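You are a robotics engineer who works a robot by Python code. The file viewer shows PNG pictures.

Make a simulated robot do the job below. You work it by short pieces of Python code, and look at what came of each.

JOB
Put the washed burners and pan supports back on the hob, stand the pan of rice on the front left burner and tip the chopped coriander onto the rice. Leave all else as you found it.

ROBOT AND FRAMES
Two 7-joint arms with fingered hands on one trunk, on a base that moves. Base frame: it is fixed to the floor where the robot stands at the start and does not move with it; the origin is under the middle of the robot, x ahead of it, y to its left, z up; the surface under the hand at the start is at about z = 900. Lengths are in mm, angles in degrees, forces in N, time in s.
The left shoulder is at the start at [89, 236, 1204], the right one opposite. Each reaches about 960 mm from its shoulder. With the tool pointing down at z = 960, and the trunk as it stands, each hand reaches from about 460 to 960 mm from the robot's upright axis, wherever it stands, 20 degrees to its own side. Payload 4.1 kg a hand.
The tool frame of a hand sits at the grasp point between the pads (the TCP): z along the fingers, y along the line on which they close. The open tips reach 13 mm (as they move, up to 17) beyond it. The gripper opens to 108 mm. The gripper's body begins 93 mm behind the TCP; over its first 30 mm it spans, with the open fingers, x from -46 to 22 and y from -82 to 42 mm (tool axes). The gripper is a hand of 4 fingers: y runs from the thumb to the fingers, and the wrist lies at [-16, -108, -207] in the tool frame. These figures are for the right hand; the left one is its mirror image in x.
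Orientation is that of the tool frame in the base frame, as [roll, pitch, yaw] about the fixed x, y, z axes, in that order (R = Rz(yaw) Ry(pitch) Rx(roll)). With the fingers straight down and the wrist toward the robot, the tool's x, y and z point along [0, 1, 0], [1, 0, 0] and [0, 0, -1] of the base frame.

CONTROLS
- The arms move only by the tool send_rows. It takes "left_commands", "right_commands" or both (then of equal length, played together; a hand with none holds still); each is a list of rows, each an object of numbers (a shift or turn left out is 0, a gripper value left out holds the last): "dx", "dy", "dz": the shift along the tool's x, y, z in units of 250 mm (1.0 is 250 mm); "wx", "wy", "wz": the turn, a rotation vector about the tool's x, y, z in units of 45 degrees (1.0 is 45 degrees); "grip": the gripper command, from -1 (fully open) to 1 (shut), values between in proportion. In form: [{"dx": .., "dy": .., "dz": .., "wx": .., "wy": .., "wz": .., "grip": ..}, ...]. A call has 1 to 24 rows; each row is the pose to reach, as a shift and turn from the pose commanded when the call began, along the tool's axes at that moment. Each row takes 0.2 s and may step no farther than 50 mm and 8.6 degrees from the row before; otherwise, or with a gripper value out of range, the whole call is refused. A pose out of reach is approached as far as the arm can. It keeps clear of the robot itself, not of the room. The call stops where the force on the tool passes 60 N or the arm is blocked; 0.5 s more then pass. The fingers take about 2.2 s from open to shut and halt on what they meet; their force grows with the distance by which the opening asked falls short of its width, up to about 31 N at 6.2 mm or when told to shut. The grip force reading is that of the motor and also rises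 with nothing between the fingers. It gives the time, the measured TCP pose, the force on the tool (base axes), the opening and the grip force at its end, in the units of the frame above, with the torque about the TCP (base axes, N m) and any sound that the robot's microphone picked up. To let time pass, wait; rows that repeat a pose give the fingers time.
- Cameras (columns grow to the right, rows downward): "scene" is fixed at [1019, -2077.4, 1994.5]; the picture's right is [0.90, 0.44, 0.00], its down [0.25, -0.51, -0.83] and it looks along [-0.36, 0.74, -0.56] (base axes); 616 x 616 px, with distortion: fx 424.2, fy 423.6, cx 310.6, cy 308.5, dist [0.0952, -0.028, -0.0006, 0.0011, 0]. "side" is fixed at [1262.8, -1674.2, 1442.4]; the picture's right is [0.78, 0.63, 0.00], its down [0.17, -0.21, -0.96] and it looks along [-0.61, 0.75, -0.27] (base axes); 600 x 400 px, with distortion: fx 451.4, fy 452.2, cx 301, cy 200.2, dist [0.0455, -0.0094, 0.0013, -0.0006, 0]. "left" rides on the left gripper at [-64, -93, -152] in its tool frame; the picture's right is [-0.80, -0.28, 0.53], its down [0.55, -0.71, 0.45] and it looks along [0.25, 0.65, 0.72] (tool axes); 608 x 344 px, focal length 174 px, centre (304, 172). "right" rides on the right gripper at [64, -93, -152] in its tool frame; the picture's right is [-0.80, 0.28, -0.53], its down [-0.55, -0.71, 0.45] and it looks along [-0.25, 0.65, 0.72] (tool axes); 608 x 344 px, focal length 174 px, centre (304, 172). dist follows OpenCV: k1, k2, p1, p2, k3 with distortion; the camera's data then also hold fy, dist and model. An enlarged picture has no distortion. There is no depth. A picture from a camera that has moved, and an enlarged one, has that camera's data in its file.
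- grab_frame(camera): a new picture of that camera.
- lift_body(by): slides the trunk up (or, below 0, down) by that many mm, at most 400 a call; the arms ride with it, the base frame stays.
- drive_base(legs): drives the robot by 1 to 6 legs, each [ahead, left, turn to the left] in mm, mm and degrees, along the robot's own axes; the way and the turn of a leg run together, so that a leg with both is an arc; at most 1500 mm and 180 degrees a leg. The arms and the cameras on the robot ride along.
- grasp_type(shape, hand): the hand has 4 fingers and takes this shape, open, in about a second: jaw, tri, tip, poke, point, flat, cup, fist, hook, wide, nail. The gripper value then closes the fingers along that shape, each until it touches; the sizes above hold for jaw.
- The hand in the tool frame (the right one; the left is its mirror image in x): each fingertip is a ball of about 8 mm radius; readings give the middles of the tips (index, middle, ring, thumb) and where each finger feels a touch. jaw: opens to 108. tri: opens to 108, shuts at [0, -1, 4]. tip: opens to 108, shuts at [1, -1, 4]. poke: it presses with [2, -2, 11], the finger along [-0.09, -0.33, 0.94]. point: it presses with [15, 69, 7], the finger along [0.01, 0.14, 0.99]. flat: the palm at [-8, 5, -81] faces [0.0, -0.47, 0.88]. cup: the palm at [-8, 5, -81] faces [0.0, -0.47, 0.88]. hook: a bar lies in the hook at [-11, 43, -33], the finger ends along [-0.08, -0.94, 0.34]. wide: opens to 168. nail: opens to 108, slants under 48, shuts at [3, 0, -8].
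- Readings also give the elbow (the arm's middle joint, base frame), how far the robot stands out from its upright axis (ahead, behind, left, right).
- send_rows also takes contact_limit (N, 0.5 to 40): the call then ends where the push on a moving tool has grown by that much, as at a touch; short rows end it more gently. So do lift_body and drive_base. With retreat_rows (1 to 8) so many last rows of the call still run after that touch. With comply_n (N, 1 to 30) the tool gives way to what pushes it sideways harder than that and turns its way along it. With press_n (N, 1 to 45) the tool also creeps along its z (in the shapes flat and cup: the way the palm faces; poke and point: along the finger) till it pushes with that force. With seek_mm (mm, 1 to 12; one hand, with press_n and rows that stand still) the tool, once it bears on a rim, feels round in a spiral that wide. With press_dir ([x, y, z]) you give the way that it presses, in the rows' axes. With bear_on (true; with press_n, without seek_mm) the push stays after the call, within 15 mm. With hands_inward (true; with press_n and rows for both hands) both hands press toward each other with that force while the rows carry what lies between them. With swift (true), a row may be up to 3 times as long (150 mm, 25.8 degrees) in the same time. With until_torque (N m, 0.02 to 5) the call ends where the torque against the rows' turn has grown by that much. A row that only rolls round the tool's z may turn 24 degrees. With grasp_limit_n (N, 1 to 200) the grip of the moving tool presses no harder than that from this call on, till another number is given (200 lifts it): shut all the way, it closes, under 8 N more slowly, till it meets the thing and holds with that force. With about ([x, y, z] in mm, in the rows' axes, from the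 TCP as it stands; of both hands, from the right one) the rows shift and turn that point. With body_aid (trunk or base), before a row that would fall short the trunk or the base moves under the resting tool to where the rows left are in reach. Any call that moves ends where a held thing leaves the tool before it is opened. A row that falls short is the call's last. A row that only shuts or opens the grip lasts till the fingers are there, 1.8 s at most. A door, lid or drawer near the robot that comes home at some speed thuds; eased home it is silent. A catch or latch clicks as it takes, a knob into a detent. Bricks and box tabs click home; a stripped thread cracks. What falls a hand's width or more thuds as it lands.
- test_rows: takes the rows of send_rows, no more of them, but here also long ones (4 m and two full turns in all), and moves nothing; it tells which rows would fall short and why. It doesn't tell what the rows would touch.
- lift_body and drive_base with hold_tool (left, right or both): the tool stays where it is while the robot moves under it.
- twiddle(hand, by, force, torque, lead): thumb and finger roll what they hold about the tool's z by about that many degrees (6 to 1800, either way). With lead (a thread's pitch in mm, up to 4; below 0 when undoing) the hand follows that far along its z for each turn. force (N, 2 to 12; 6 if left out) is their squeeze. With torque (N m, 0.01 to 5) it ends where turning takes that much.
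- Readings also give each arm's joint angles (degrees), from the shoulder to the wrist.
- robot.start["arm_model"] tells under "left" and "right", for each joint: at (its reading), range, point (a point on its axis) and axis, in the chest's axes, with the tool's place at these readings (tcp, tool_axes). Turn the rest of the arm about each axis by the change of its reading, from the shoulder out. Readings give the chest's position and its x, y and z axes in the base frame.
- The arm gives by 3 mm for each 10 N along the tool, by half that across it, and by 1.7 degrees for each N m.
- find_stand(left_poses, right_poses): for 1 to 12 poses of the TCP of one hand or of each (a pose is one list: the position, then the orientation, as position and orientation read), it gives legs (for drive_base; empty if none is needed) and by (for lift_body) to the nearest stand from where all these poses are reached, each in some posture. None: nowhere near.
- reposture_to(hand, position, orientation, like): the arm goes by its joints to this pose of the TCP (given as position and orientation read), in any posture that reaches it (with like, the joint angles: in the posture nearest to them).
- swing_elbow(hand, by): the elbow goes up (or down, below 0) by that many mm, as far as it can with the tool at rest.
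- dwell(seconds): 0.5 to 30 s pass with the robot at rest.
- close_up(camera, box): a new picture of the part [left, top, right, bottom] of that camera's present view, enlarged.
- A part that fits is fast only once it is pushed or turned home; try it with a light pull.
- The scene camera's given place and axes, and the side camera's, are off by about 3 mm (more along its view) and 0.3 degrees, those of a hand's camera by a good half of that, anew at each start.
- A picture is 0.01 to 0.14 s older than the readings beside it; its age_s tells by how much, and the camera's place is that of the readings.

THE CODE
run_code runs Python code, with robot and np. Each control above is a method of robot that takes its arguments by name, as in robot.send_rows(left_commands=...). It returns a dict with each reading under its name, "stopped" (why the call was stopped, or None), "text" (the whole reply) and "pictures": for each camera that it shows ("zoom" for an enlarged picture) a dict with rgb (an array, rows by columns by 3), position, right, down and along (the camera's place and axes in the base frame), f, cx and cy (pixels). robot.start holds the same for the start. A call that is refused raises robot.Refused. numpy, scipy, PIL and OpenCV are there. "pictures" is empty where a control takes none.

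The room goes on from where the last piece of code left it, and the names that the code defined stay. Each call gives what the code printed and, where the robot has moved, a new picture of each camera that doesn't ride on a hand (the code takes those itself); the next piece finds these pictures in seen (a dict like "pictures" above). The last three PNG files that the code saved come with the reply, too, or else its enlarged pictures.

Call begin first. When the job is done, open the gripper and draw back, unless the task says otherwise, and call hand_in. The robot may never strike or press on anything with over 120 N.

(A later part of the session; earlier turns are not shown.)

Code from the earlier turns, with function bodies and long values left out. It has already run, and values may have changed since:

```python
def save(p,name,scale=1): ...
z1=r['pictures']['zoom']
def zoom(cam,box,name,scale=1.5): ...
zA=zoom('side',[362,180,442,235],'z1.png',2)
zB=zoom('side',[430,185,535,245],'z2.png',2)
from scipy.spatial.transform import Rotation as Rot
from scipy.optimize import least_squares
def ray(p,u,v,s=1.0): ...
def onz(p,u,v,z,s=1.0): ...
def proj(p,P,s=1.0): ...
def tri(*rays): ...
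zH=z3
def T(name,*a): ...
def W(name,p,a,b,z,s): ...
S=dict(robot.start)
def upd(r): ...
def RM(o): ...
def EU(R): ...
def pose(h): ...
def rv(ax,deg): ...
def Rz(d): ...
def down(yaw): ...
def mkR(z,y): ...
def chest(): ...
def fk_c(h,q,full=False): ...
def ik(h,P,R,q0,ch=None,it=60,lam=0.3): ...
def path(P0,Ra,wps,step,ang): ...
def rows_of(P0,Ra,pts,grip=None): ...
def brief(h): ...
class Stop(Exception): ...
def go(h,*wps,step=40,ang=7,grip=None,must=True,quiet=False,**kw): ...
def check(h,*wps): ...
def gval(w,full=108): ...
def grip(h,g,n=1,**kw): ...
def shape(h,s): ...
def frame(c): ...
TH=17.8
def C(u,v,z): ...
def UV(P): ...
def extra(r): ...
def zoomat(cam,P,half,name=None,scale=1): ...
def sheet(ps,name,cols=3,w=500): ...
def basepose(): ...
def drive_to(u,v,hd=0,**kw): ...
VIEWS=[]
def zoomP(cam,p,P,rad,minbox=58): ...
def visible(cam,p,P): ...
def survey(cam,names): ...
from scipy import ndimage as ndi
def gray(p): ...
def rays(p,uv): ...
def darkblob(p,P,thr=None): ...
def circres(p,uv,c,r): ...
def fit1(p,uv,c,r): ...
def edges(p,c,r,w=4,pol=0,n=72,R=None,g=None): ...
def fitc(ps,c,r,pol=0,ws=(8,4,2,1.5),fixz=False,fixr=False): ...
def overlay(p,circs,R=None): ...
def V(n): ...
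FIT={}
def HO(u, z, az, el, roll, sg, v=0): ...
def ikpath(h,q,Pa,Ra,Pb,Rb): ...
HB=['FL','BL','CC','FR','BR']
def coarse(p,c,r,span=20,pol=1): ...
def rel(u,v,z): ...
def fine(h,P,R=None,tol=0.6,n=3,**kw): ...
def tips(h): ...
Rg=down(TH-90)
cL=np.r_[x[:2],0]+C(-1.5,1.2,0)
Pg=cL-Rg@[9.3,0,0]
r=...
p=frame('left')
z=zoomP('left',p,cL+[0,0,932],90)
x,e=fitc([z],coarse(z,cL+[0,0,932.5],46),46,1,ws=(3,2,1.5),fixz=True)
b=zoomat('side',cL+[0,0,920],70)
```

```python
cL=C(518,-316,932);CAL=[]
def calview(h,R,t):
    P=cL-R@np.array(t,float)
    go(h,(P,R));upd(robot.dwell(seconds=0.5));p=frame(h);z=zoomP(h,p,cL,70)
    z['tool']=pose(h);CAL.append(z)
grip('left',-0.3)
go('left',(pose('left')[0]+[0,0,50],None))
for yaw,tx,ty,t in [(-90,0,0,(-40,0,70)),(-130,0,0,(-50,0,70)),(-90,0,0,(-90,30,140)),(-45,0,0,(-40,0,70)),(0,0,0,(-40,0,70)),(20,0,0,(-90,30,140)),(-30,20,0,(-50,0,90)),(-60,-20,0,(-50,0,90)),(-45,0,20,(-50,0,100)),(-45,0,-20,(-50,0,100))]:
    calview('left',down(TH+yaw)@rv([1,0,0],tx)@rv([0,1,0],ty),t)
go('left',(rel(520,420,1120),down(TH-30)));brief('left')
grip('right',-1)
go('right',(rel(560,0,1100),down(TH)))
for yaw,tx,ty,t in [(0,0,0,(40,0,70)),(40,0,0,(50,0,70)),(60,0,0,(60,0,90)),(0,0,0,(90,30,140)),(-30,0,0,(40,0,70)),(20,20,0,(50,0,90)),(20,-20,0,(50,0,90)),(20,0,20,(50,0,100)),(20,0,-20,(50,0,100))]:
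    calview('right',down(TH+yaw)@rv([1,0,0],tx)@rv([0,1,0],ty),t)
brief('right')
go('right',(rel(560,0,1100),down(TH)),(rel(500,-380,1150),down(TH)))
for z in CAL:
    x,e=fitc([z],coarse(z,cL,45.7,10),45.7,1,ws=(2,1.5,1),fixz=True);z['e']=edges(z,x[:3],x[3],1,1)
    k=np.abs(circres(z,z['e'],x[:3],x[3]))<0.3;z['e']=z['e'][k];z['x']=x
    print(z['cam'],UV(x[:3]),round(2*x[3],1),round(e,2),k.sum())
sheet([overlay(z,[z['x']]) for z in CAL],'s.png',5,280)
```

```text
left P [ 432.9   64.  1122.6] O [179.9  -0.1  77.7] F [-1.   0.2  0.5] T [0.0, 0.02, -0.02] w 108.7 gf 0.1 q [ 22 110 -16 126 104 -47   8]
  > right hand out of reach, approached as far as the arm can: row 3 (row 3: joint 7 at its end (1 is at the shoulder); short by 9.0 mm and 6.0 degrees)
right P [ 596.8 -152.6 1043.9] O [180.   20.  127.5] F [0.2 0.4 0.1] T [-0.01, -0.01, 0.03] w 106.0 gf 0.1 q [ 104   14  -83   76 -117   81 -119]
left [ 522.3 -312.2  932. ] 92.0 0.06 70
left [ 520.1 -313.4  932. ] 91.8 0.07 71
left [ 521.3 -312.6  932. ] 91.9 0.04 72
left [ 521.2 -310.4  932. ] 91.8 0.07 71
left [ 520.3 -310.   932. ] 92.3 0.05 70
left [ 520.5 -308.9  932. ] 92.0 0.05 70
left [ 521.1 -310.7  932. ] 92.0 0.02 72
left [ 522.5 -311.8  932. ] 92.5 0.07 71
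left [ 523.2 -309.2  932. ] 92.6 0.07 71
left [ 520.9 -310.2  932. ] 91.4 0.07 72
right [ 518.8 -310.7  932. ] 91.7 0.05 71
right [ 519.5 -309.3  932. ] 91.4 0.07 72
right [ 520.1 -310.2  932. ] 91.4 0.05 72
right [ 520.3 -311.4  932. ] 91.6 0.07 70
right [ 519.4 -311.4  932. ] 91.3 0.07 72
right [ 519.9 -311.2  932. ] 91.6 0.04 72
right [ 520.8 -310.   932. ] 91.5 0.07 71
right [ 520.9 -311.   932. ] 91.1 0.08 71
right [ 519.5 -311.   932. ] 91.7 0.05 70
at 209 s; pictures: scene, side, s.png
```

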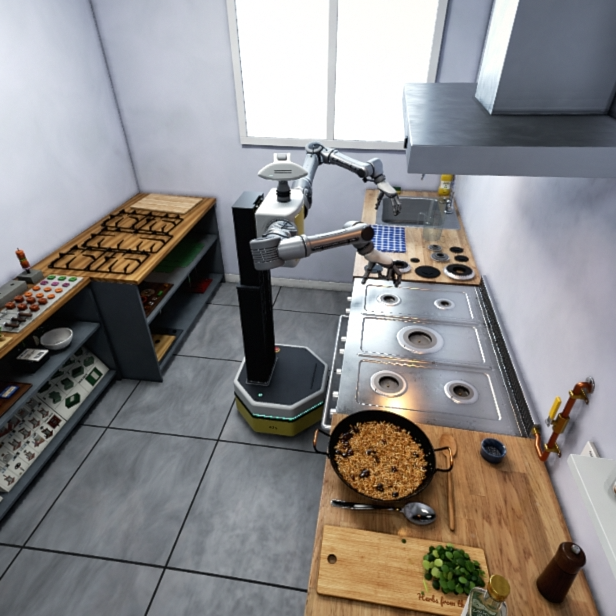

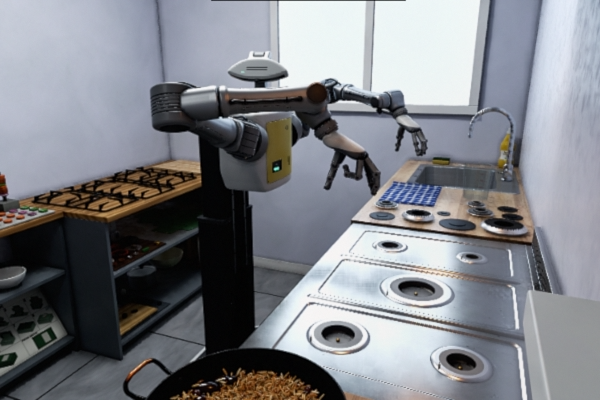

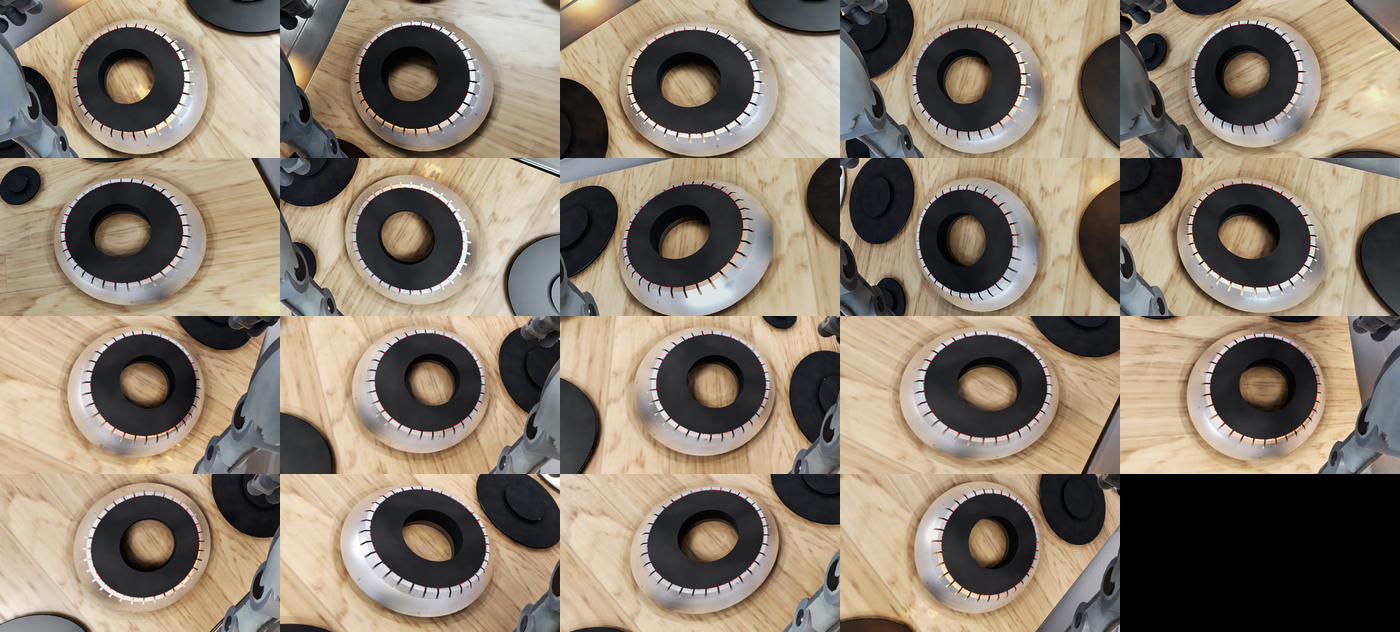

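```python
def corr(p,d):
    M=np.stack([p['right'],p['down'],p['along']],1);M2=M@Rot.from_rotvec(np.radians(d[3:6])).as_matrix()
    q=dict(p);q['position']=p['position']+M@d[:3];q['right'],q['down'],q['along']=M2.T;return q
def res(x):
    out=[x[4:7]/1.7,x[7:10]/0.17,x[10:13]/1.7,x[13:16]/0.17]
    for i,z in enumerate(CAL):
        d=x[4:10] if z['cam']=='left' else x[10:16];nz=x[16+6*i:22+6*i]
        out+=[circres(corr(z,d+nz),z['e'],x[:3],x[3])/0.25,nz[:3]/0.4,nz[3:]/0.1]
    return np.concatenate(out)
x0=np.r_[C(520,-311,932),45.8,np.zeros(12+6*len(CAL))]
s=least_squares(res,x0);x=s.x
np.set_printoptions(precision=2)
print(UV(x[:3]),2*x[3],x[4:10],x[10:16]);print(x[16:].reshape(-1,6).std(0))
np.set_printoptions(precision=1)
CORR={'left':x[4:10].copy(),'right':x[10:16].copy()};cL=x[:3].copy()
def fixp(cam,p):
    if cam in CORR: p=corr(p,CORR[cam])
    p['cam']=cam;return p
def frame(c): return fixp(c,robot.grab_frame(camera=c)['pictures'][c])
_zoomP=zoomP
def zoomP(cam,p,P,rad,minbox=58):
    z=_zoomP(cam,p,P,rad,minbox);return None if z is None else fixp(cam,z)
VIEWS=[fixp(p['cam'],p) for p in VIEWS]
for n in HB:
    x,e=fitc(V(n),FIT[n][:3],FIT[n][3],1,ws=(3,2,1.5),fixz=len(V(n))<2);print(n,UV(x[:3]),round(2*x[3],1),round(e,2));FIT[n]=x
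for n in ['crownW','crownMB','crownS']:
    x,e=fitc(V(n),FIT[n][:3],FIT[n][3],1,ws=(3,2,1.5));print(n,UV(x[:3]),round(2*x[3],1),round(e,2));FIT[n]=x
```

```text
[ 519.31 -310.91  933.36] 91.36843674185138 [ 1.17 -0.3  -0.53  0.01  0.14 -0.04] [ 1.12 -0.83 -0.96 -0.1  -0.18 -0.14]
[0.26 0.24 0.58 0.05 0.07 0.03]
FL [ 467.2 -594.9  904.6] 54.3 0.14
BL [ 714.9 -599.5  903.4] 36.9 0.48
CC [ 586.7 -875.5  902. ] 93.9 0.18
FR [  458.2 -1150.5   902. ] 71.7 0.01
BR [  706.4 -1155.8   902.7] 54.9 0.21
crownW [ 809.3 -329.2  933.1] 120.8 0.29
crownMB [ 734.  -177.9  933.4] 36.9 0.44
crownS [718.6 -70.9 933.1] 25.1 0.28
at 209 s; pictures: none, as the robot has not moved
```

```python
def squeeze(h,f,n=5):
    for i in range(n):
        r=upd(robot.send_rows(**{h+'_commands':[{'grip':1}]},grasp_limit_n=f))
        if r['stopped']: print(r['stopped'])
        if S[h+'_grip_force']>0.8*min(f,28) and i>0: break
    print('squeeze',i,'w',S[h+'_grip_width'],'gf',S[h+'_grip_force'],'F',S[h+'_contact_force'],'tips',S[h+'_fingertips'],'touch',[l for l in r['text'].split('\n') if h+'_touch' in l]);return r
Rg=down(TH-90)@rv([1,0,0],-2.5)
Pg=np.r_[cL[:2],0]-down(TH-90)@[9,0,0]
grip('left',gval(132,168))
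go('left',(Pg+[0,0,1050],Rg),(Pg+[0,0,940],Rg));fine('left',Pg+[0,0,940],Rg)
print(S['left_fingertips'],tips('left')[:,2])
r=go('left',(Pg+[0,0,910],Rg),step=2,contact_limit=1.5,must=False);brief('left');print(tips('left')[:,2])
go('left',(pose('left')[0]+[0,0,2.5],None));brief('left');print(tips('left')[:,2])
squeeze('left',9);print(tips('left')[:,2])
a=zoomat('side',cL,70)
r=go('left',(pose('left')[0]+[0,0,16],None),step=2,must=False);brief('left');print(S['left_fingertips'])
b=zoomat('side',cL,70)
sheet([a,b],'s.png',2,600)
```

```text
[[-9.1, 73.7, -4.2], [9.7, 73.4, -2.9], [27.8, 74.2, -6.0], [9.5, -72.5, -4.0]] [946.7 945.4 948.6 940.2]
  > left_touch: [-, -, -, [9.5, -72.8, 3.6]]
  > stopped in row 14 (left hand): the force on the tool changed by as much as was asked; the commanded pose now lies on the row's line, as far along as the tool got
left P [ 582.2 -140.6  916.7] O [177.5  -0.1  17.8] F [0.6 0.4 0.9] T [0.06, 0.03, 0.0] w 132.1 gf 0.0 q [ 45  52 -39 106  94 -71 -40]
[924.1 922.8 926.  918.9]
left P [ 580.7 -141.8  919.5] O [177.4  -0.1  17.8] F [-0.8 -0.5 -0.1] T [-0.01, 0.0, 0.01] w 132.1 gf 0.1 q [ 45  52 -39 106  94 -72 -40]
[927.  925.7 928.9 921.6]
squeeze 1 w 113.7 gf 8.4 F [0.7, -0.2, 1.8] tips [[-8.4, 58.9, 4.1], [10.0, 62.4, 4.2], [27.1, 60.2, 0.8], [8.3, -69.0, -2.3]] touch ['left_touch: [[-8.0, 53.0, 0.3], [10.2, 58.7, 2.3], [26.3, 54.0, 0.4], [9.0, -63.5, -4.2]]']
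[917.6 917.6 920.8 917.9]
  > left_touch: [[-7.9, 52.6, -0.4], [9.7, 55.7, 1.0], [26.1, 52.9, 1.0], [9.2, -63.9, -4.9]]
left P [ 580.8 -141.3  933.5] O [177.3   0.3  17.8] F [ 0.5 -0.4 -1.5] T [0.0, -0.03, -0.01] w 114.3 gf 9.4 q [ 46  53 -38 106  96 -73 -39]
[[-8.8, 58.6, 4.3], [9.6, 60.5, 4.1], [26.8, 59.3, 1.4], [7.8, -68.7, -3.2]]
at 223 s; pictures: scene, side, s.png
```

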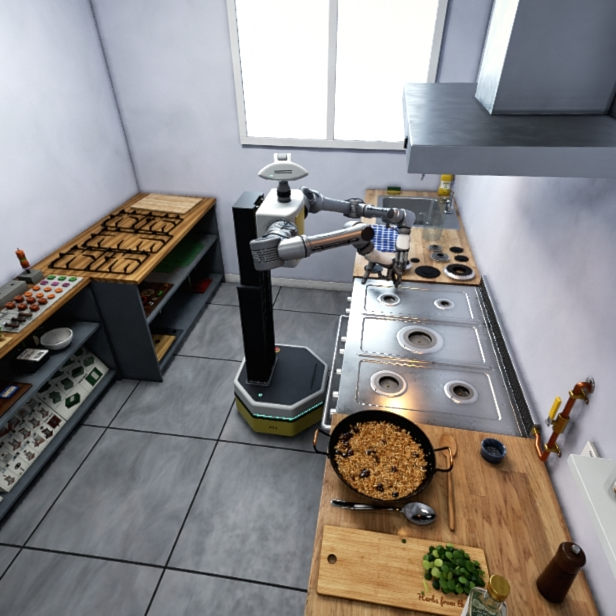

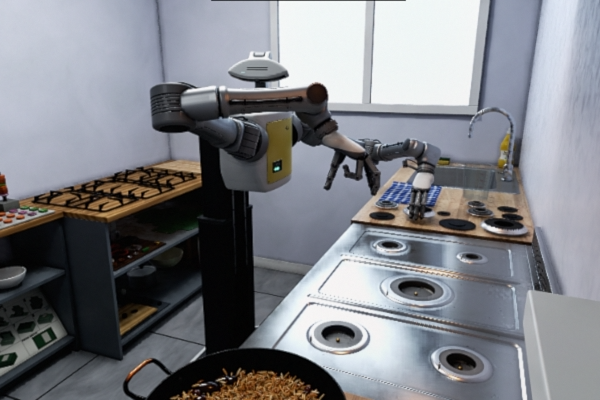

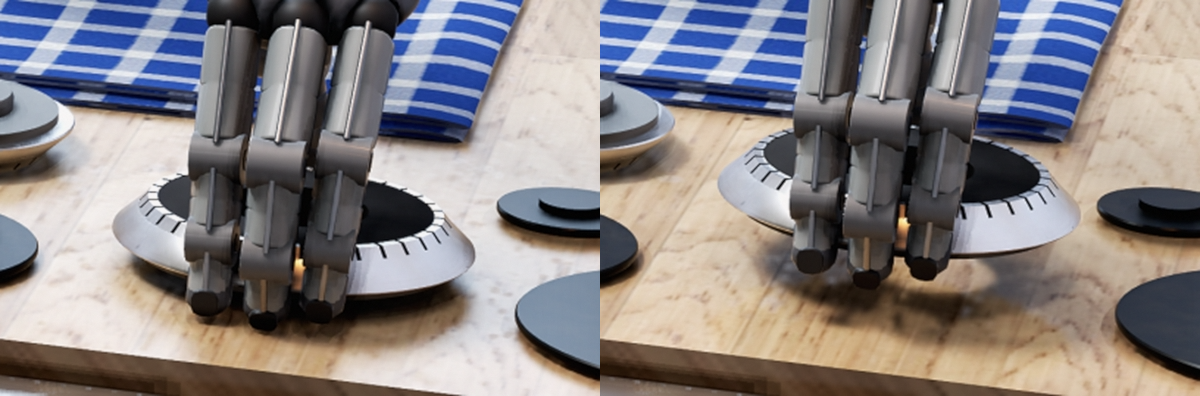

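```python
def res3(p,uv,c,R,r):
    d=rays(p,uv);o=p['position'];n=R[:,2];Q=o+d*(((c-o)@n)/(d@n))[:,None];return np.linalg.norm(Q-c,axis=1)-r
def fit3(ps,c,R,r,pol,ws=(5,3,2,1.5,1),tilt=True,prior=None,masks=None):
    c=np.array(c,float);R=R.copy();gs=[gray(p) for p in ps];c00=c.copy();R00=R.copy()
    for w in ws:
        L=[(p,edges(p,c,r,w,pol,n=120,R=R,g=g)) for p,g in zip(ps,gs)];L=[l for l in L if len(l[1])>8]
        fs=max(0.15,w/6)
        def un(x): return c+x[:3],R@Rot.from_rotvec([x[3]*0.02,x[4]*0.02,0]).as_matrix()
        def f(x):
            cc,RR=un(x);o=[res3(p,e,cc,RR,r) for p,e in L]
            o.append(np.degrees(np.cross(RR[:,2],R00[:,2]))*(0.02 if tilt else 30))
            if prior: o.append([(cc-c00)@R00[:,2]*prior])
            return np.concatenate(o)
        s=least_squares(f,np.zeros(5),loss='cauchy',f_scale=fs);c,R=un(s.x)
    return c,R,(np.abs(s.fun)<0.3).sum()
def inhand(h,c0,r,pol,n0=(0,0,1),ws=(5,3,2,1.5,1),cams=None,rad=None,**kw):
    P,R=pose(h);c=P+R@np.array(c0,float);zs=[]
    for cam in cams or [h]:
        z=zoomP(cam,frame(cam),c,rad or r+28)
        if z is not None: zs.append(z)
    Rn=R@mkR(n0,[0,1,0])
    c,Rn,k=fit3(zs,c,Rn,r,pol,ws,**kw)
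    ct=R.T@(c-P);nt=R.T@Rn[:,2]
    print('inhand',h,ct,'tilt',np.degrees(nt[:2]),'inl',k);return ct,nt,[overlay(z,[np.r_[c,r]],Rn) for z in zs]
go('left',(pose('left')[0]+[0,0,20],None),step=5)
ch,nh,im=inhand('left',[9,-3,-15],45.7,1,n0=(0,-0.045,1))
r=upd(robot.dwell(seconds=4));extra(r);brief('left')
ch,nh,im2=inhand('left',ch,45.7,1,n0=nh)
sheet(im+im2,'s.png',2,600)
```

```text
> left_touch: [[-7.5, 53.2, 0.0], [8.6, 56.0, 1.2], [26.5, 52.6, 0.9], [8.7, -64.0, -3.7]]
inhand left [  7.4  -9.2 -21.7] tilt [-1.3 -5.5] inl 60
  > left_touch: [[-8.0, 52.0, 0.4], [8.7, 56.2, 0.8], [26.6, 53.2, 1.2], [9.1, -64.2, -4.1]]
left P [ 581.8 -141.2  954.1] O [177.3   0.3  17.8] F [-0.2 -0.2 -1. ] T [0.03, 0.0, 0.02] w 115.0 gf 9.4 q [ 47  54 -38 107  97 -74 -37]
inhand left [  7.1  -9.5 -21.7] tilt [ 0.2 -5.6] inl 62
at 229 s; pictures: scene, side, s.png
```

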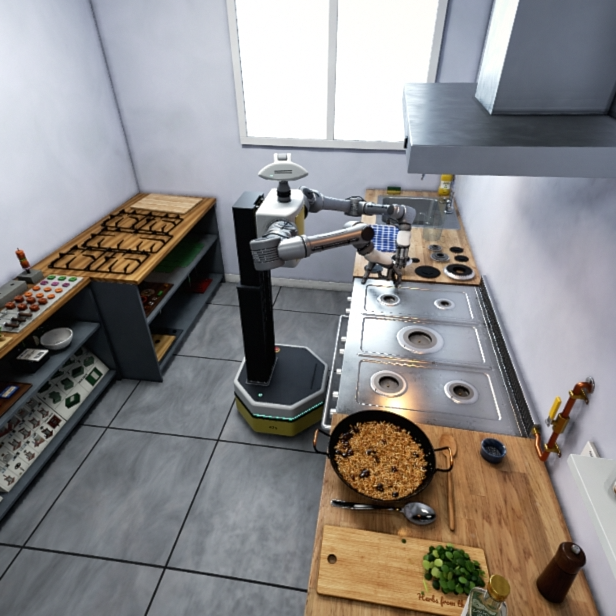

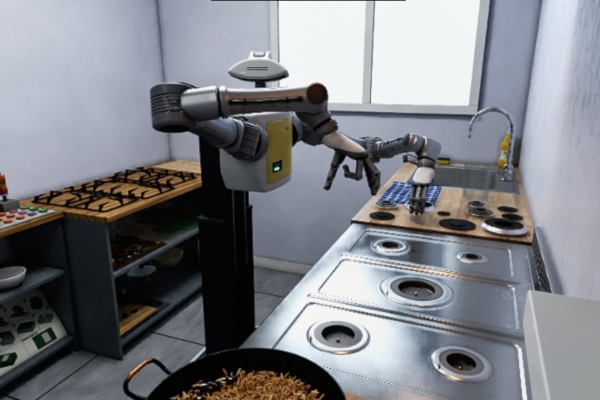

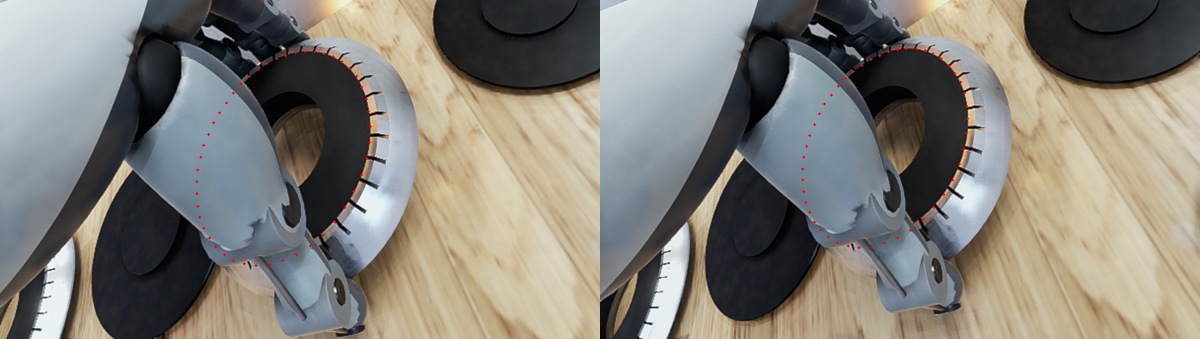

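```python
import re
def touches(h,n=6):
    acc=[[],[],[],[]]
    for i in range(n):
        r=upd(robot.dwell(seconds=0.5))
        l=[l for l in r['text'].split('\n') if l.startswith(h+'_touch')]
        if not l: continue
        t=eval(re.sub(r'(?<=[\[ ])-(?=[,\]])','None',l[0].split(':',1)[1].strip()))
        for k,a in enumerate(t):
            if a is not None: acc[k].append(a)
    T_=[np.mean(a,0) if len(a) else None for a in acc];print('touch',T_);return T_
T_=touches('left',4)
ch,nh,im=inhand('left',[9.5,-4,-14.6],45.7,1,n0=(0,-0.04,1),tilt=False,prior=30,ws=(3,2,1.5,1))
go('left',(pose('left')[0]+[0,0,25],None),step=10)
go('left',(C(520,-480,975),None),step=25)
brief('left')
go('right',(rel(480,-400,1170),down(TH)))
drive_to(-90,-1100);brief('left');print(UV(pose('left')[0]))
ch2,nh2,im2=inhand('left',ch,45.7,1,n0=nh,tilt=False,prior=30,ws=(3,2,1.5,1))
sheet(im+im2,'s.png',2,600)
```

```text
touch [array([-9., 52.,  1.]), array([ 8.3, 56.4,  1.3]), array([25.7, 53.5,  0.8]), array([  9.4, -63.6,  -4.2])]
inhand left [  8.5  -5.  -14.6] tilt [-0.  -2.3] inl 53
  > left_touch: [[-7.9, 51.9, 1.1], [8.8, 56.6, 1.5], [26.1, 53.8, 1.7], [9.6, -63.7, -2.8]]
  > left_touch: [[-8.4, 52.4, 1.3], [8.2, 56.0, 1.1], [25.8, 53.0, 1.5], [8.5, -63.9, -4.4]]
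left P [ 640.8 -297.3  973.3] O [177.5   0.6  17.8] F [-0.3 -0.1 -1.1] T [0.01, 0.0, -0.02] w 114.8 gf 9.3 q [ 58  37 -46 104  86 -72 -22]
  > left_touch: [[-7.8, 51.8, 0.4], [8.5, 56.1, 0.1], [25.6, 53.4, 1.5], [9.2, -64.7, -3.3]]
  > left_touch: [[-8.8, 51.7, -0.5], [9.9, 56.0, 0.3], [26.1, 53.0, 1.3], [9.3, -64.4, -3.0]]
base [  -94.8 -1103.5] -0.2
left P [ 830.7 -884.2  972.8] O [177.5   0.1  18.4] F [ 0.5 -0.6 -0.5] T [-0.01, -0.01, -0.03] w 113.5 gf 8.8 q [ 58  37 -46 104  85 -72 -21]
[  520.6 -1095.8   972.8]
inhand left [ 10.9  -3.5 -14.6] tilt [-0.  -2.3] inl 57
at 239 s; pictures: scene, side, s.png
```

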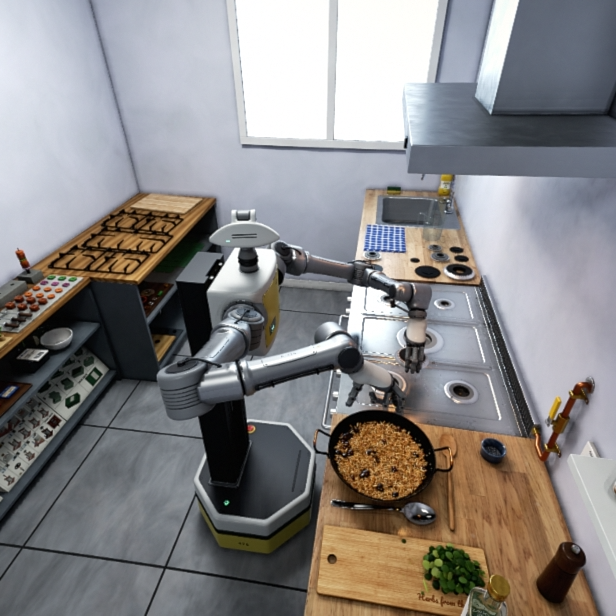

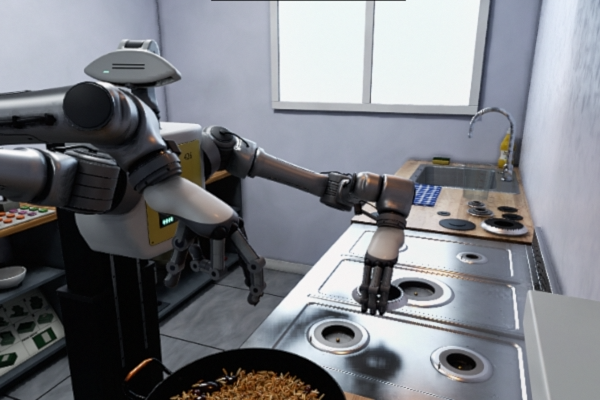

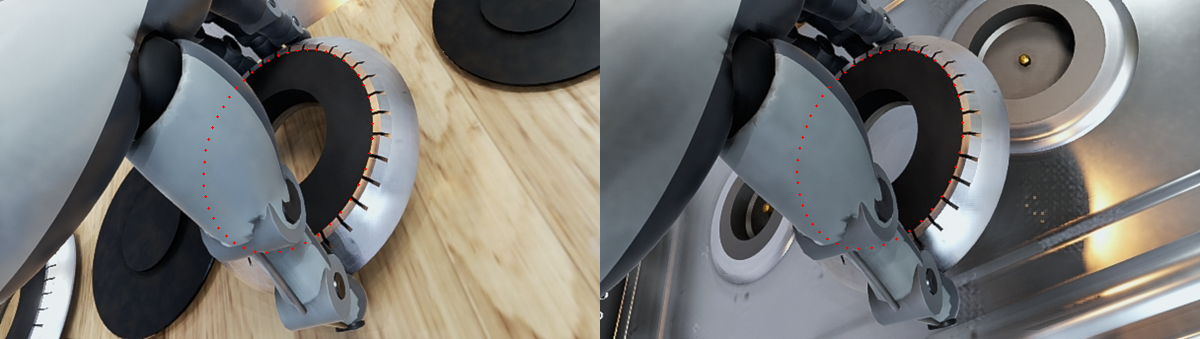

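```python
FIT['FR'][2]=902.7
def rawzoom(cam,P,half):
    p=robot.start['pictures'][cam];u,v=proj(p,P)[0];H,Wd=p['rgb'].shape[:2]
    hp=half*p['f']/np.linalg.norm(P-p['position']);a=Wd/H
    box=[int(max(0,u-hp*a)),int(max(0,v-hp)),int(min(Wd,u+hp*a)),int(min(H,v+hp))]
    return robot.close_up(camera=cam,box=box)['pictures']['zoom']
def shiftfit(p,x,span=14):
    # image shift that best lays the circle on a dark-to-light edge
    g=gray(p);a=np.linspace(0,2*np.pi,60,endpoint=False);d=np.stack([np.cos(a),np.sin(a),0*a],1)
    uo=proj(p,x[:3]+d*(x[3]+1.5));ui=proj(p,x[:3]+d*(x[3]-1.5));k=p['f']/np.linalg.norm(x[:3]-p['position'])
    def sc(s): return np.clip(ndi.map_coordinates(g,(uo+s).T[::-1],order=1,mode='nearest')-ndi.map_coordinates(g,(ui+s).T[::-1],order=1,mode='nearest'),-60,60).mean()
    best=np.zeros(2)
    for sp,st in[(span*k,k*0.7),(k,k*0.15)]:
        G=[best+[i,j] for i in np.arange(-sp,sp,st) for j in np.arange(-sp,sp,st)];best=G[int(np.argmax([sc(s) for s in G]))]
    return proj(p,x[:3])[0]+best,best/k,sc(best)
cL0=np.r_[C(519.3,-334,933.3),45.7]
OBS={'scene':[(zH,FIT[n]) for n in HB]+[(z1,FIT['crownW']),(z1,cL0),(z1,FIT['crownMB'])],
     'side':[(zB,FIT['crownW']),(zB,FIT['crownMB']),(zB,FIT['crownS']),(zA,cL0)]+[(rawzoom('side',FIT[n][:3],60),FIT[n]) for n in ['BL','FR','BR']]}
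for cam in OBS:
    L=[]
    for p,x in OBS[cam]:
        uv,s,q=shiftfit(p,x);L.append((p,x,uv));print(cam,UV(x[:3]),s,round(q))
    f=lambda d:np.concatenate([(proj(corr(p,d),x[:3])[0]-uv)*np.linalg.norm(x[:3]-p['position'])/p['f']/0.7 for p,x,uv in L]+[d[:3]/[3,3,6],d[3:]/0.3])
    s=least_squares(f,np.zeros(6),loss='soft_l1');CORR[cam]=s.x;print(s.x,s.fun[:-6]*0.7)
sc0=fixp('scene',robot.start['pictures']['scene']);sd0=fixp('side',robot.start['pictures']['side'])
def zoomat(cam,P,half,name=None,scale=1):
    p={'scene':sc0,'side':sd0}.get(cam) or frame(cam)
    u,v=proj(p,P)[0]; H,Wd=p['rgb'].shape[:2]
    d=np.linalg.norm(np.array(P)-p['position']); hp=half*p['f']/d;a=Wd/H
    box=[int(max(0,u-hp*a)),int(max(0,v-hp)),int(min(Wd,u+hp*a)),int(min(H,v+hp))]
    z=fixp(cam,robot.close_up(camera=cam,box=box)['pictures']['zoom'])
    if name: save(z,name,scale)
    return z
ch,nh,im=inhand('left',[9.5,-4,-14.6],45.7,1,n0=(0,-0.04,1),cams=['left','side','scene'],rad=80,ws=(4,3,2,1.5,1))
sheet(im,'s.png',3,460)
```

```text
scene [ 467.2 -594.9  904.6] [ -8.5 -12.1] 47
scene [ 714.9 -599.5  903.4] [ -8.2 -15. ] 44
scene [ 586.7 -875.5  902. ] [ -7.1 -13.8] 41
scene [  458.2 -1150.5   902.7] [ -5.9 -11.2] 45
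scene [  706.4 -1155.8   902.7] [ -7.2 -13.8] 50
scene [ 809.3 -329.2  933.1] [ -8.7 -15. ] 33
scene [ 519.3 -334.   933.3] [ -8.7 -15. ] 52
scene [ 734.  -177.9  933.4] [12.2  1.4] 12
[ 2.1  4.3 -1.9 -0.2  0.1  0.1] [  1.1  -1.2   0.2   1.    0.    0.8  -0.2  -1.    0.1   0.6  -0.3  -0.1   0.5   0.8 -21.2 -16.8]
side [ 809.3 -329.2  933.1] [-6.1  2.1] 49
side [ 734.  -177.9  933.4] [-7.   2.1] 52
side [718.6 -70.9 933.1] [-7.5  2. ] 51
side [ 519.3 -334.   933.3] [-6.1  1.8] 59
side [ 714.9 -599.5  903.4] [-6.4  2.9] 60
side [  458.2 -1150.5   902.7] [-5.   1.7] 50
side [  706.4 -1155.8   902.7] [-6.3  0.9] 60
[ 3.4 -1.7 -1.4  0.   0.1 -0. ] [-0.9  0.   0.   0.   0.5  0.2 -0.1  0.1  0.  -1.  -0.1 -0.3  0.4  0.5]
inhand left [ 12.1  -4.3 -15.1] tilt [-0.2 -1.8] inl 127
at 239 s; pictures: s.png
```

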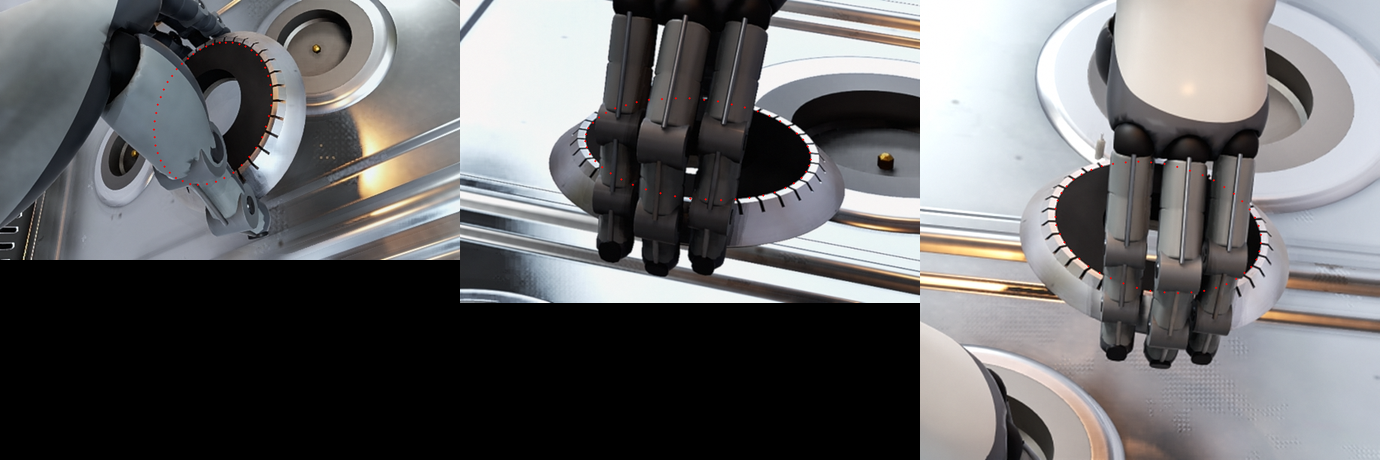

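```python
def aim(h,ct,nt,target,yaw):
    R=down(yaw)@Rot.align_vectors([[0,0,1]],[nt])[0].as_matrix()
    return np.array(target)-R@ct,R
tg=FIT['FR'][:3].copy()
P,R=aim('left',ch,nh,tg+[0,0,50],TH-90);go('left',(P,R),step=20)
P,R=aim('left',ch,nh,tg+[0,0,30],TH-90);go('left',(P,R),step=8);fine('left',P,R)
ch,nh,im=inhand('left',ch,45.7,1,n0=nh,cams=['left','side','scene'],rad=80,ws=(3,2,1.5,1))
P,R=aim('left',ch,nh,tg+[0,0,28],TH-90);fine('left',P,R,tol=0.4)
print('err',pose('left')[0]+pose('left')[1]@ch-tg)
r=go('left',(pose('left')[0]+[0,0,-16],None),step=1.5,contact_limit=2,must=False);brief('left')
print('top rel',pose('left')[0]+pose('left')[1]@ch-tg)
ch,nh,im=inhand('left',ch,45.7,1,n0=nh,cams=['left','side','scene'],rad=80,ws=(3,2,1.5,1))
print('top rel',pose('left')[0]+pose('left')[1]@ch-tg)
sheet(im,'s.png',3,460)
```

```text
> left_touch: [[-8.7, 51.8, 0.6], [9.2, 56.0, 1.4], [25.9, 53.7, 1.2], [9.8, -63.7, -2.9]]
  > left_touch: [[-8.6, 51.9, 0.7], [8.6, 55.7, 1.1], [26.7, 52.7, 1.5], [9.4, -64.2, -3.8]]
  > left_touch: [[-7.8, 52.1, 1.1], [9.5, 55.7, 0.8], [25.8, 53.0, 1.0], [9.9, -64.2, -3.6]]
  > left_touch: [[-8.3, 51.8, 1.4], [9.4, 55.6, 0.8], [25.4, 53.5, 0.3], [9.7, -63.9, -3.2]]
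  > left_touch: [[-8.4, 51.2, 1.2], [9.2, 55.9, 0.9], [25.7, 53.1, 0.8], [9.0, -63.6, -3.3]]
inhand left [ 12.2  -3.3 -13.7] tilt [-0.3 -2. ] inl 93
  > left_touch: [[-8.3, 51.7, 1.3], [9.7, 56.0, 1.1], [25.8, 53.3, 1.0], [9.3, -63.8, -3.9]]
  > left_touch: [[-8.2, 51.8, 1.1], [9.3, 56.6, 1.2], [25.8, 53.1, 0.8], [9.3, -64.5, -2.5]]
  > left_touch: [[-7.8, 51.9, 1.0], [8.7, 55.9, 0.7], [25.5, 53.1, 0.6], [9.1, -64.0, -2.9]]
err [ 1.2  0.7 27.3]
  > left_touch: [[-7.9, 52.9, 1.5], [9.4, 57.4, 3.1], [24.9, 54.1, 1.6], [9.5, -63.7, -1.7]]
  > stopped in row 8 (left hand): the force on the tool changed by as much as was asked; the commanded pose now lies on the row's line, as far along as the tool got
left P [ 777.3 -963.5  907.7] O [178.1  -0.4  18.1] F [-0.2 -0.7 -0.6] T [-0.07, -0.01, -0.01] w 112.8 gf 8.7 q [ 52  32 -54 113  70 -68 -10]
top rel [-0.3 -0.9 18.7]
inhand left [ 12.2  -4.1 -13.9] tilt [-0.4 -1.4] inl 84
top rel [-0.6 -0.1 18.8]
at 248 s; pictures: scene, side, s.png
```

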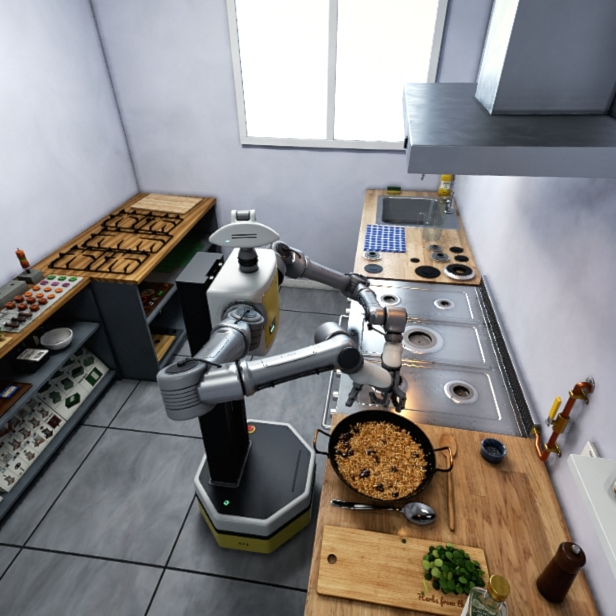

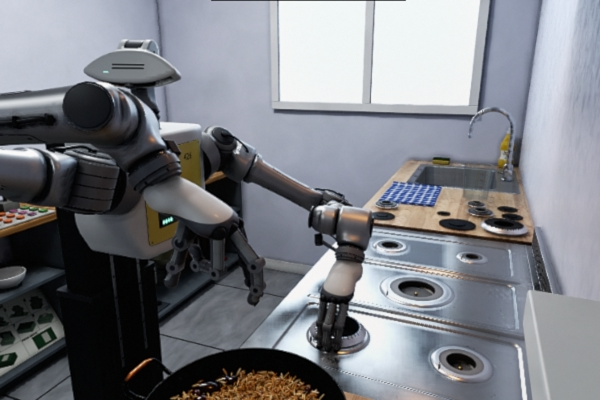

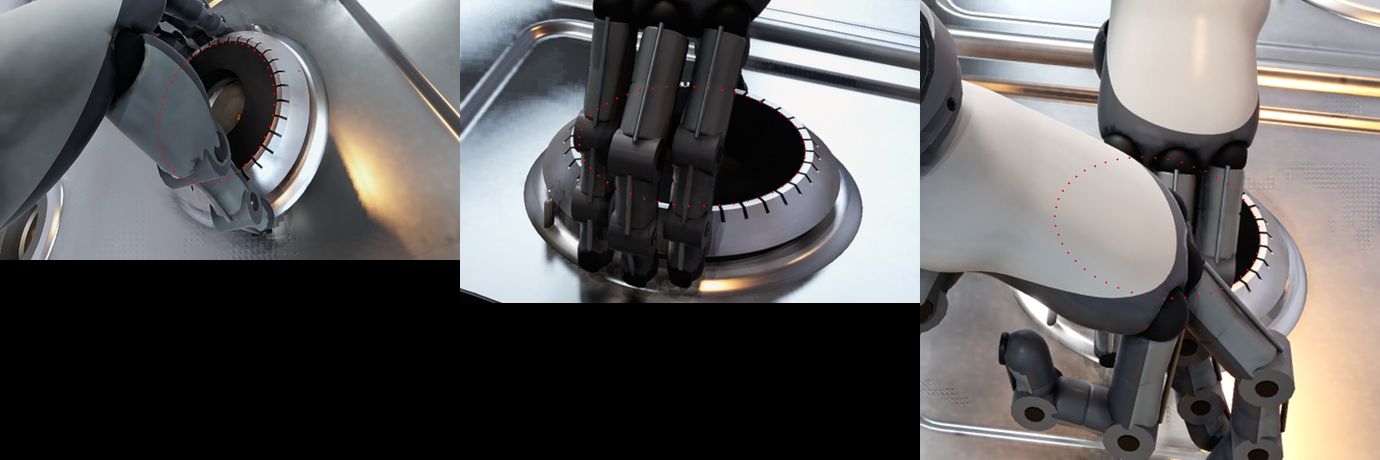

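```python
def extra(r,touch=False):
    known=('time_s','left_','right_','trunk','robot x','stands','chest','at ')
    for l in r['text'].split('\n'):
        if l and (not l.startswith(known) or (touch and 'touch' in l)) and 'joints allow' not in l: print('  >',l)
grip('left',gval(134,168),2)
go('left',(pose('left')[0]+[0,0,30],None),step=6)
go('left',(tg+C(70,30,100),down(TH-90)))
def seat(c,r,pol,cams,rad=None,ws=(4,3,2,1.5,1)):
    zs=[]
    for cam in cams:
        z=zoomP(cam,frame(cam),c,rad or r+30,minbox=40)
        if z is not None: zs.append(z)
    c,R,k=fit3(zs,c,np.eye(3),r,pol,ws)
    print('seat',UV(c),'tilt',np.degrees(R[:2,2]),'inl',k);return c,[overlay(z,[np.r_[c,r]],R) for z in zs]
c,im=seat(tg+[0,0,17],45.7,1,['left','side'],80);print(c-tg);FIT['topFR']=c
sheet(im,'s.png',2,600)
```

```text
seat [  458.2 -1149.6   918.4] tilt [ 0. -0.] inl 141
[-0.3  0.8 15.7]
at 253 s; pictures: scene, side, s.png
```

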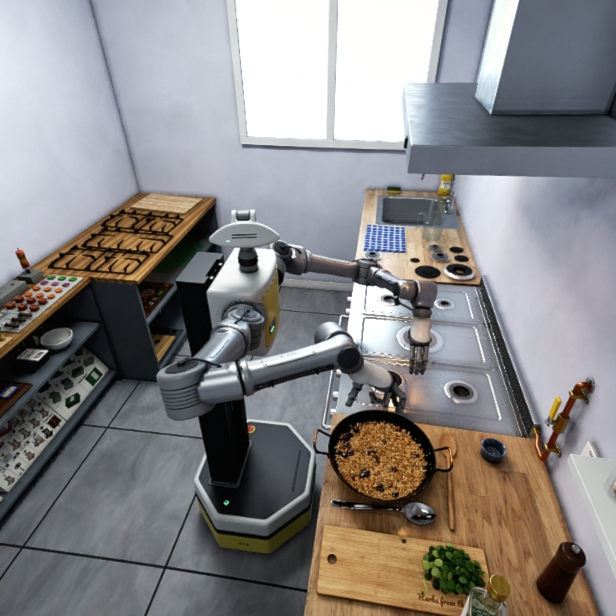

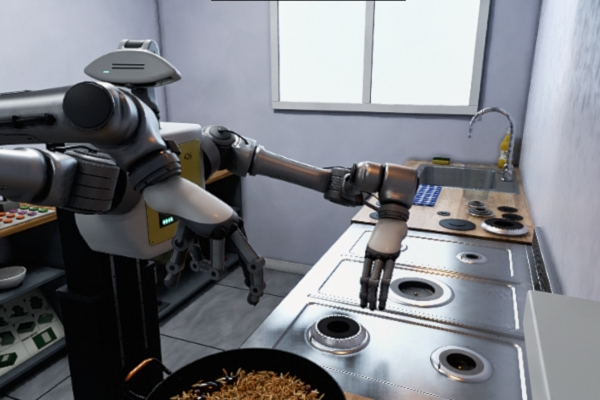

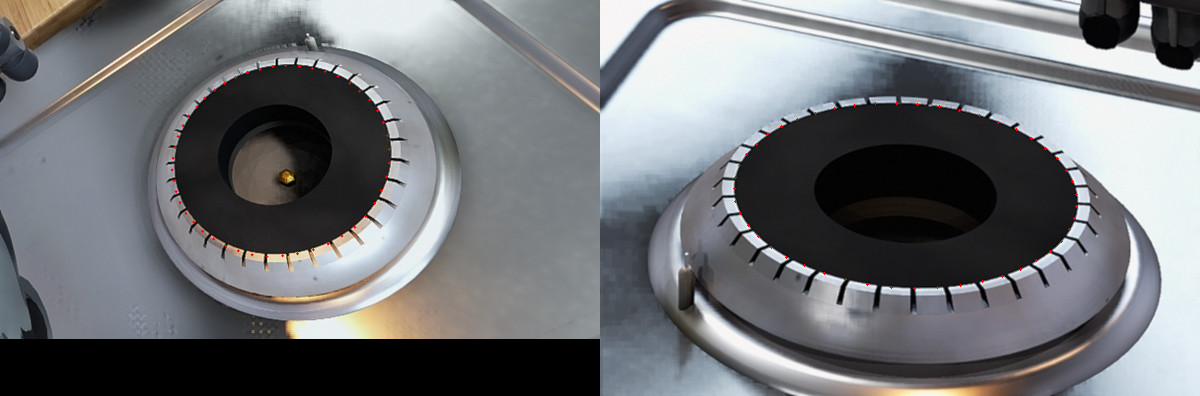

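```python
go('left',(rel(580,150,1080),down(TH-45)))
drive_to(-90,-480)
shape('left','tri');grip('left',gval(60))
cW=FIT['crownW'][:3].copy()
R0_=down(TH-45);Rg=R0_@rv([1,0,0],-5)
Pg=np.r_[cW[:2],0]-R0_@[0.5,53,0]
check('left',(Pg+[0,0,1020],Rg),(Pg+[0,0,921],Rg))
go('left',(Pg+[0,0,1020],Rg),(Pg+[0,0,975],Rg));brief('left')
c,im=seat(cW,60.4,1,['left','side'],90)
print(S['left_fingertips'])
sheet(im,'s.png',2,600)
```

```text
base [ -82.9 -491.8] -0.8
every row is in reach
left fingertips at the last pose, as now bent (base frame): [[854.0, -68.0, 921.0], [863.0, -51.0, 921.0], [825.0, -12.0, 981.0], [794.0, -22.0, 915.0]]
left P [825.4 -43.5 977. ] O [175.    0.1  63. ] F [ 0.8 -0.6 -0.4] T [0.02, 0.03, 0.04] w 59.8 gf 0.1 q [ 65  37 -40  61  76 -61 -19]
seat [ 809.9 -329.9  933.6] tilt [ 0.  -0.1] inl 149
[[-10.3, 37.1, 3.5], [10.4, 38.2, 3.9], [26.0, -6.9, -58.6], [3.8, -38.3, 3.2]]
at 264 s; pictures: scene, side, s.png
```

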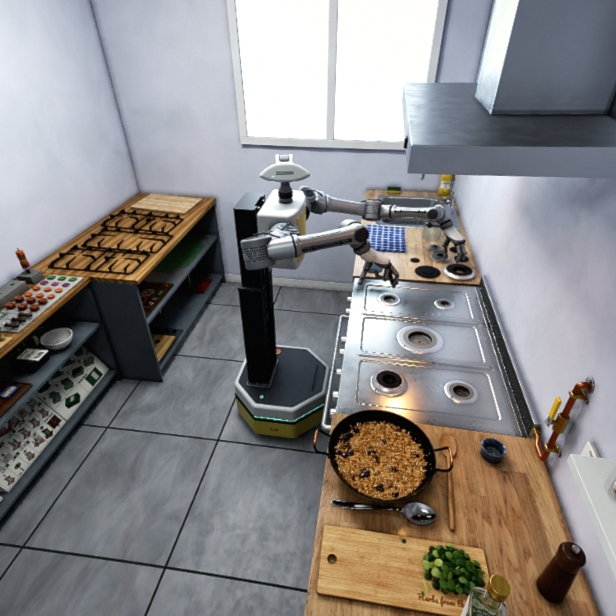

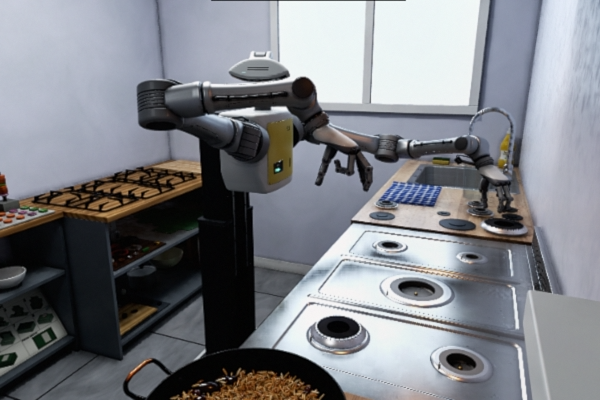

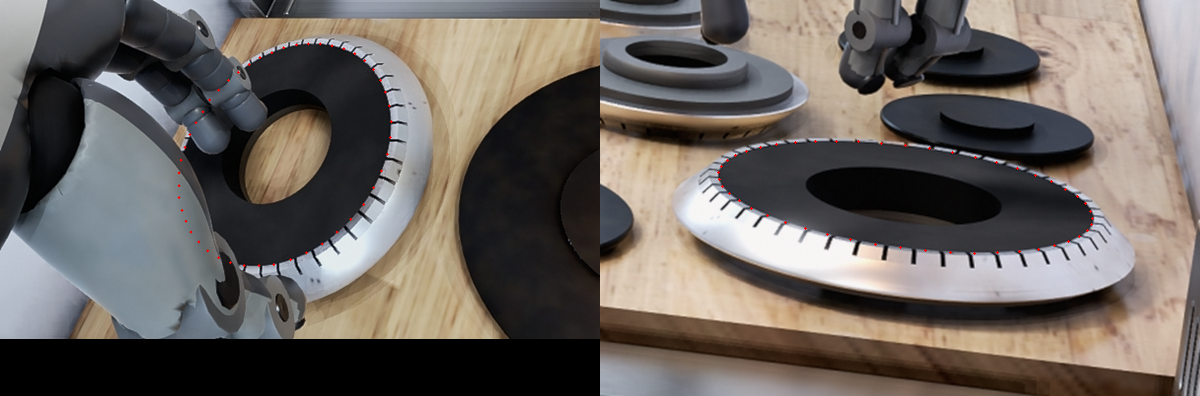

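```python
cW=c;Pg=np.r_[cW[:2],0]-R0_@[0.5,53,0]
go('left',(Pg+[0,0,945],Rg),step=15);fine('left',Pg+[0,0,945],Rg)
r=go('left',(Pg+[0,0,918],Rg),step=2,contact_limit=1.5,must=False);extra(r,1);brief('left');print(tips('left')[:,2])
if pose('left')[0][2]<928:
    go('left',(Pg+[0,0,pose('left')[0][2]+1.2],Rg));print(tips('left')[:,2])
    squeeze('left',16);print(tips('left')[:,2])
    a=zoomat('side',cW,80)
    r=go('left',(pose('left')[0]+[0,0,20],None),step=2.5,must=False);brief('left');T_=touches('left',3)
    b=zoomat('side',cW,80)
    sheet([a,b],'s.png',2,600)
```

```text
> stopped in row 12 (left hand): the force on the tool changed by as much as was asked; the commanded pose now lies on the row's line, as far along as the tool got
  > left_touch: [-, -, -, [-0.5, -41.7, 11.5]]
  > stopped in row 12 (left hand): the force on the tool changed by as much as was asked; the commanded pose now lies on the row's line, as far along as the tool got
left P [824.4 -42.2 926.2] O [174.7   0.   62.9] F [-0.9  0.3 -0.4] T [-0.05, 0.03, 0.02] w 59.6 gf 0.1 q [ 62  35 -40  58  76 -58 -23]
[926.1 925.8 983.9 919.5]
[926.8 926.5 984.6 920.2]
squeeze 1 w 40.1 gf 15.7 F [-0.9, 0.0, 0.1] tips [[-8.6, 26.7, 3.7], [9.4, 26.6, 3.3], [27.6, -6.2, -68.4], [2.3, -29.1, 3.7]] touch ['left_touch: [[-11.4, 21.9, 4.5], [11.1, 21.9, 4.2], -, [0.7, -24.1, 4.2]]']
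[925.6 926.1 994.8 921. ]
  > stopped in row 8 (left hand): the held thing left the tool; the commanded pose is now the measured one
left P [823.8 -43.  944.5] O [175.1  -0.1  62.8] F [ 0.3  0.3 -0.3] T [0.02, -0.04, -0.03] w 13.8 gf 10.7 q [ 63  35 -40  59  76 -59 -21]
touch [None, None, None, array([-5. , -9.2, 11.2])]
at 277 s; pictures: scene, side, s.png
```

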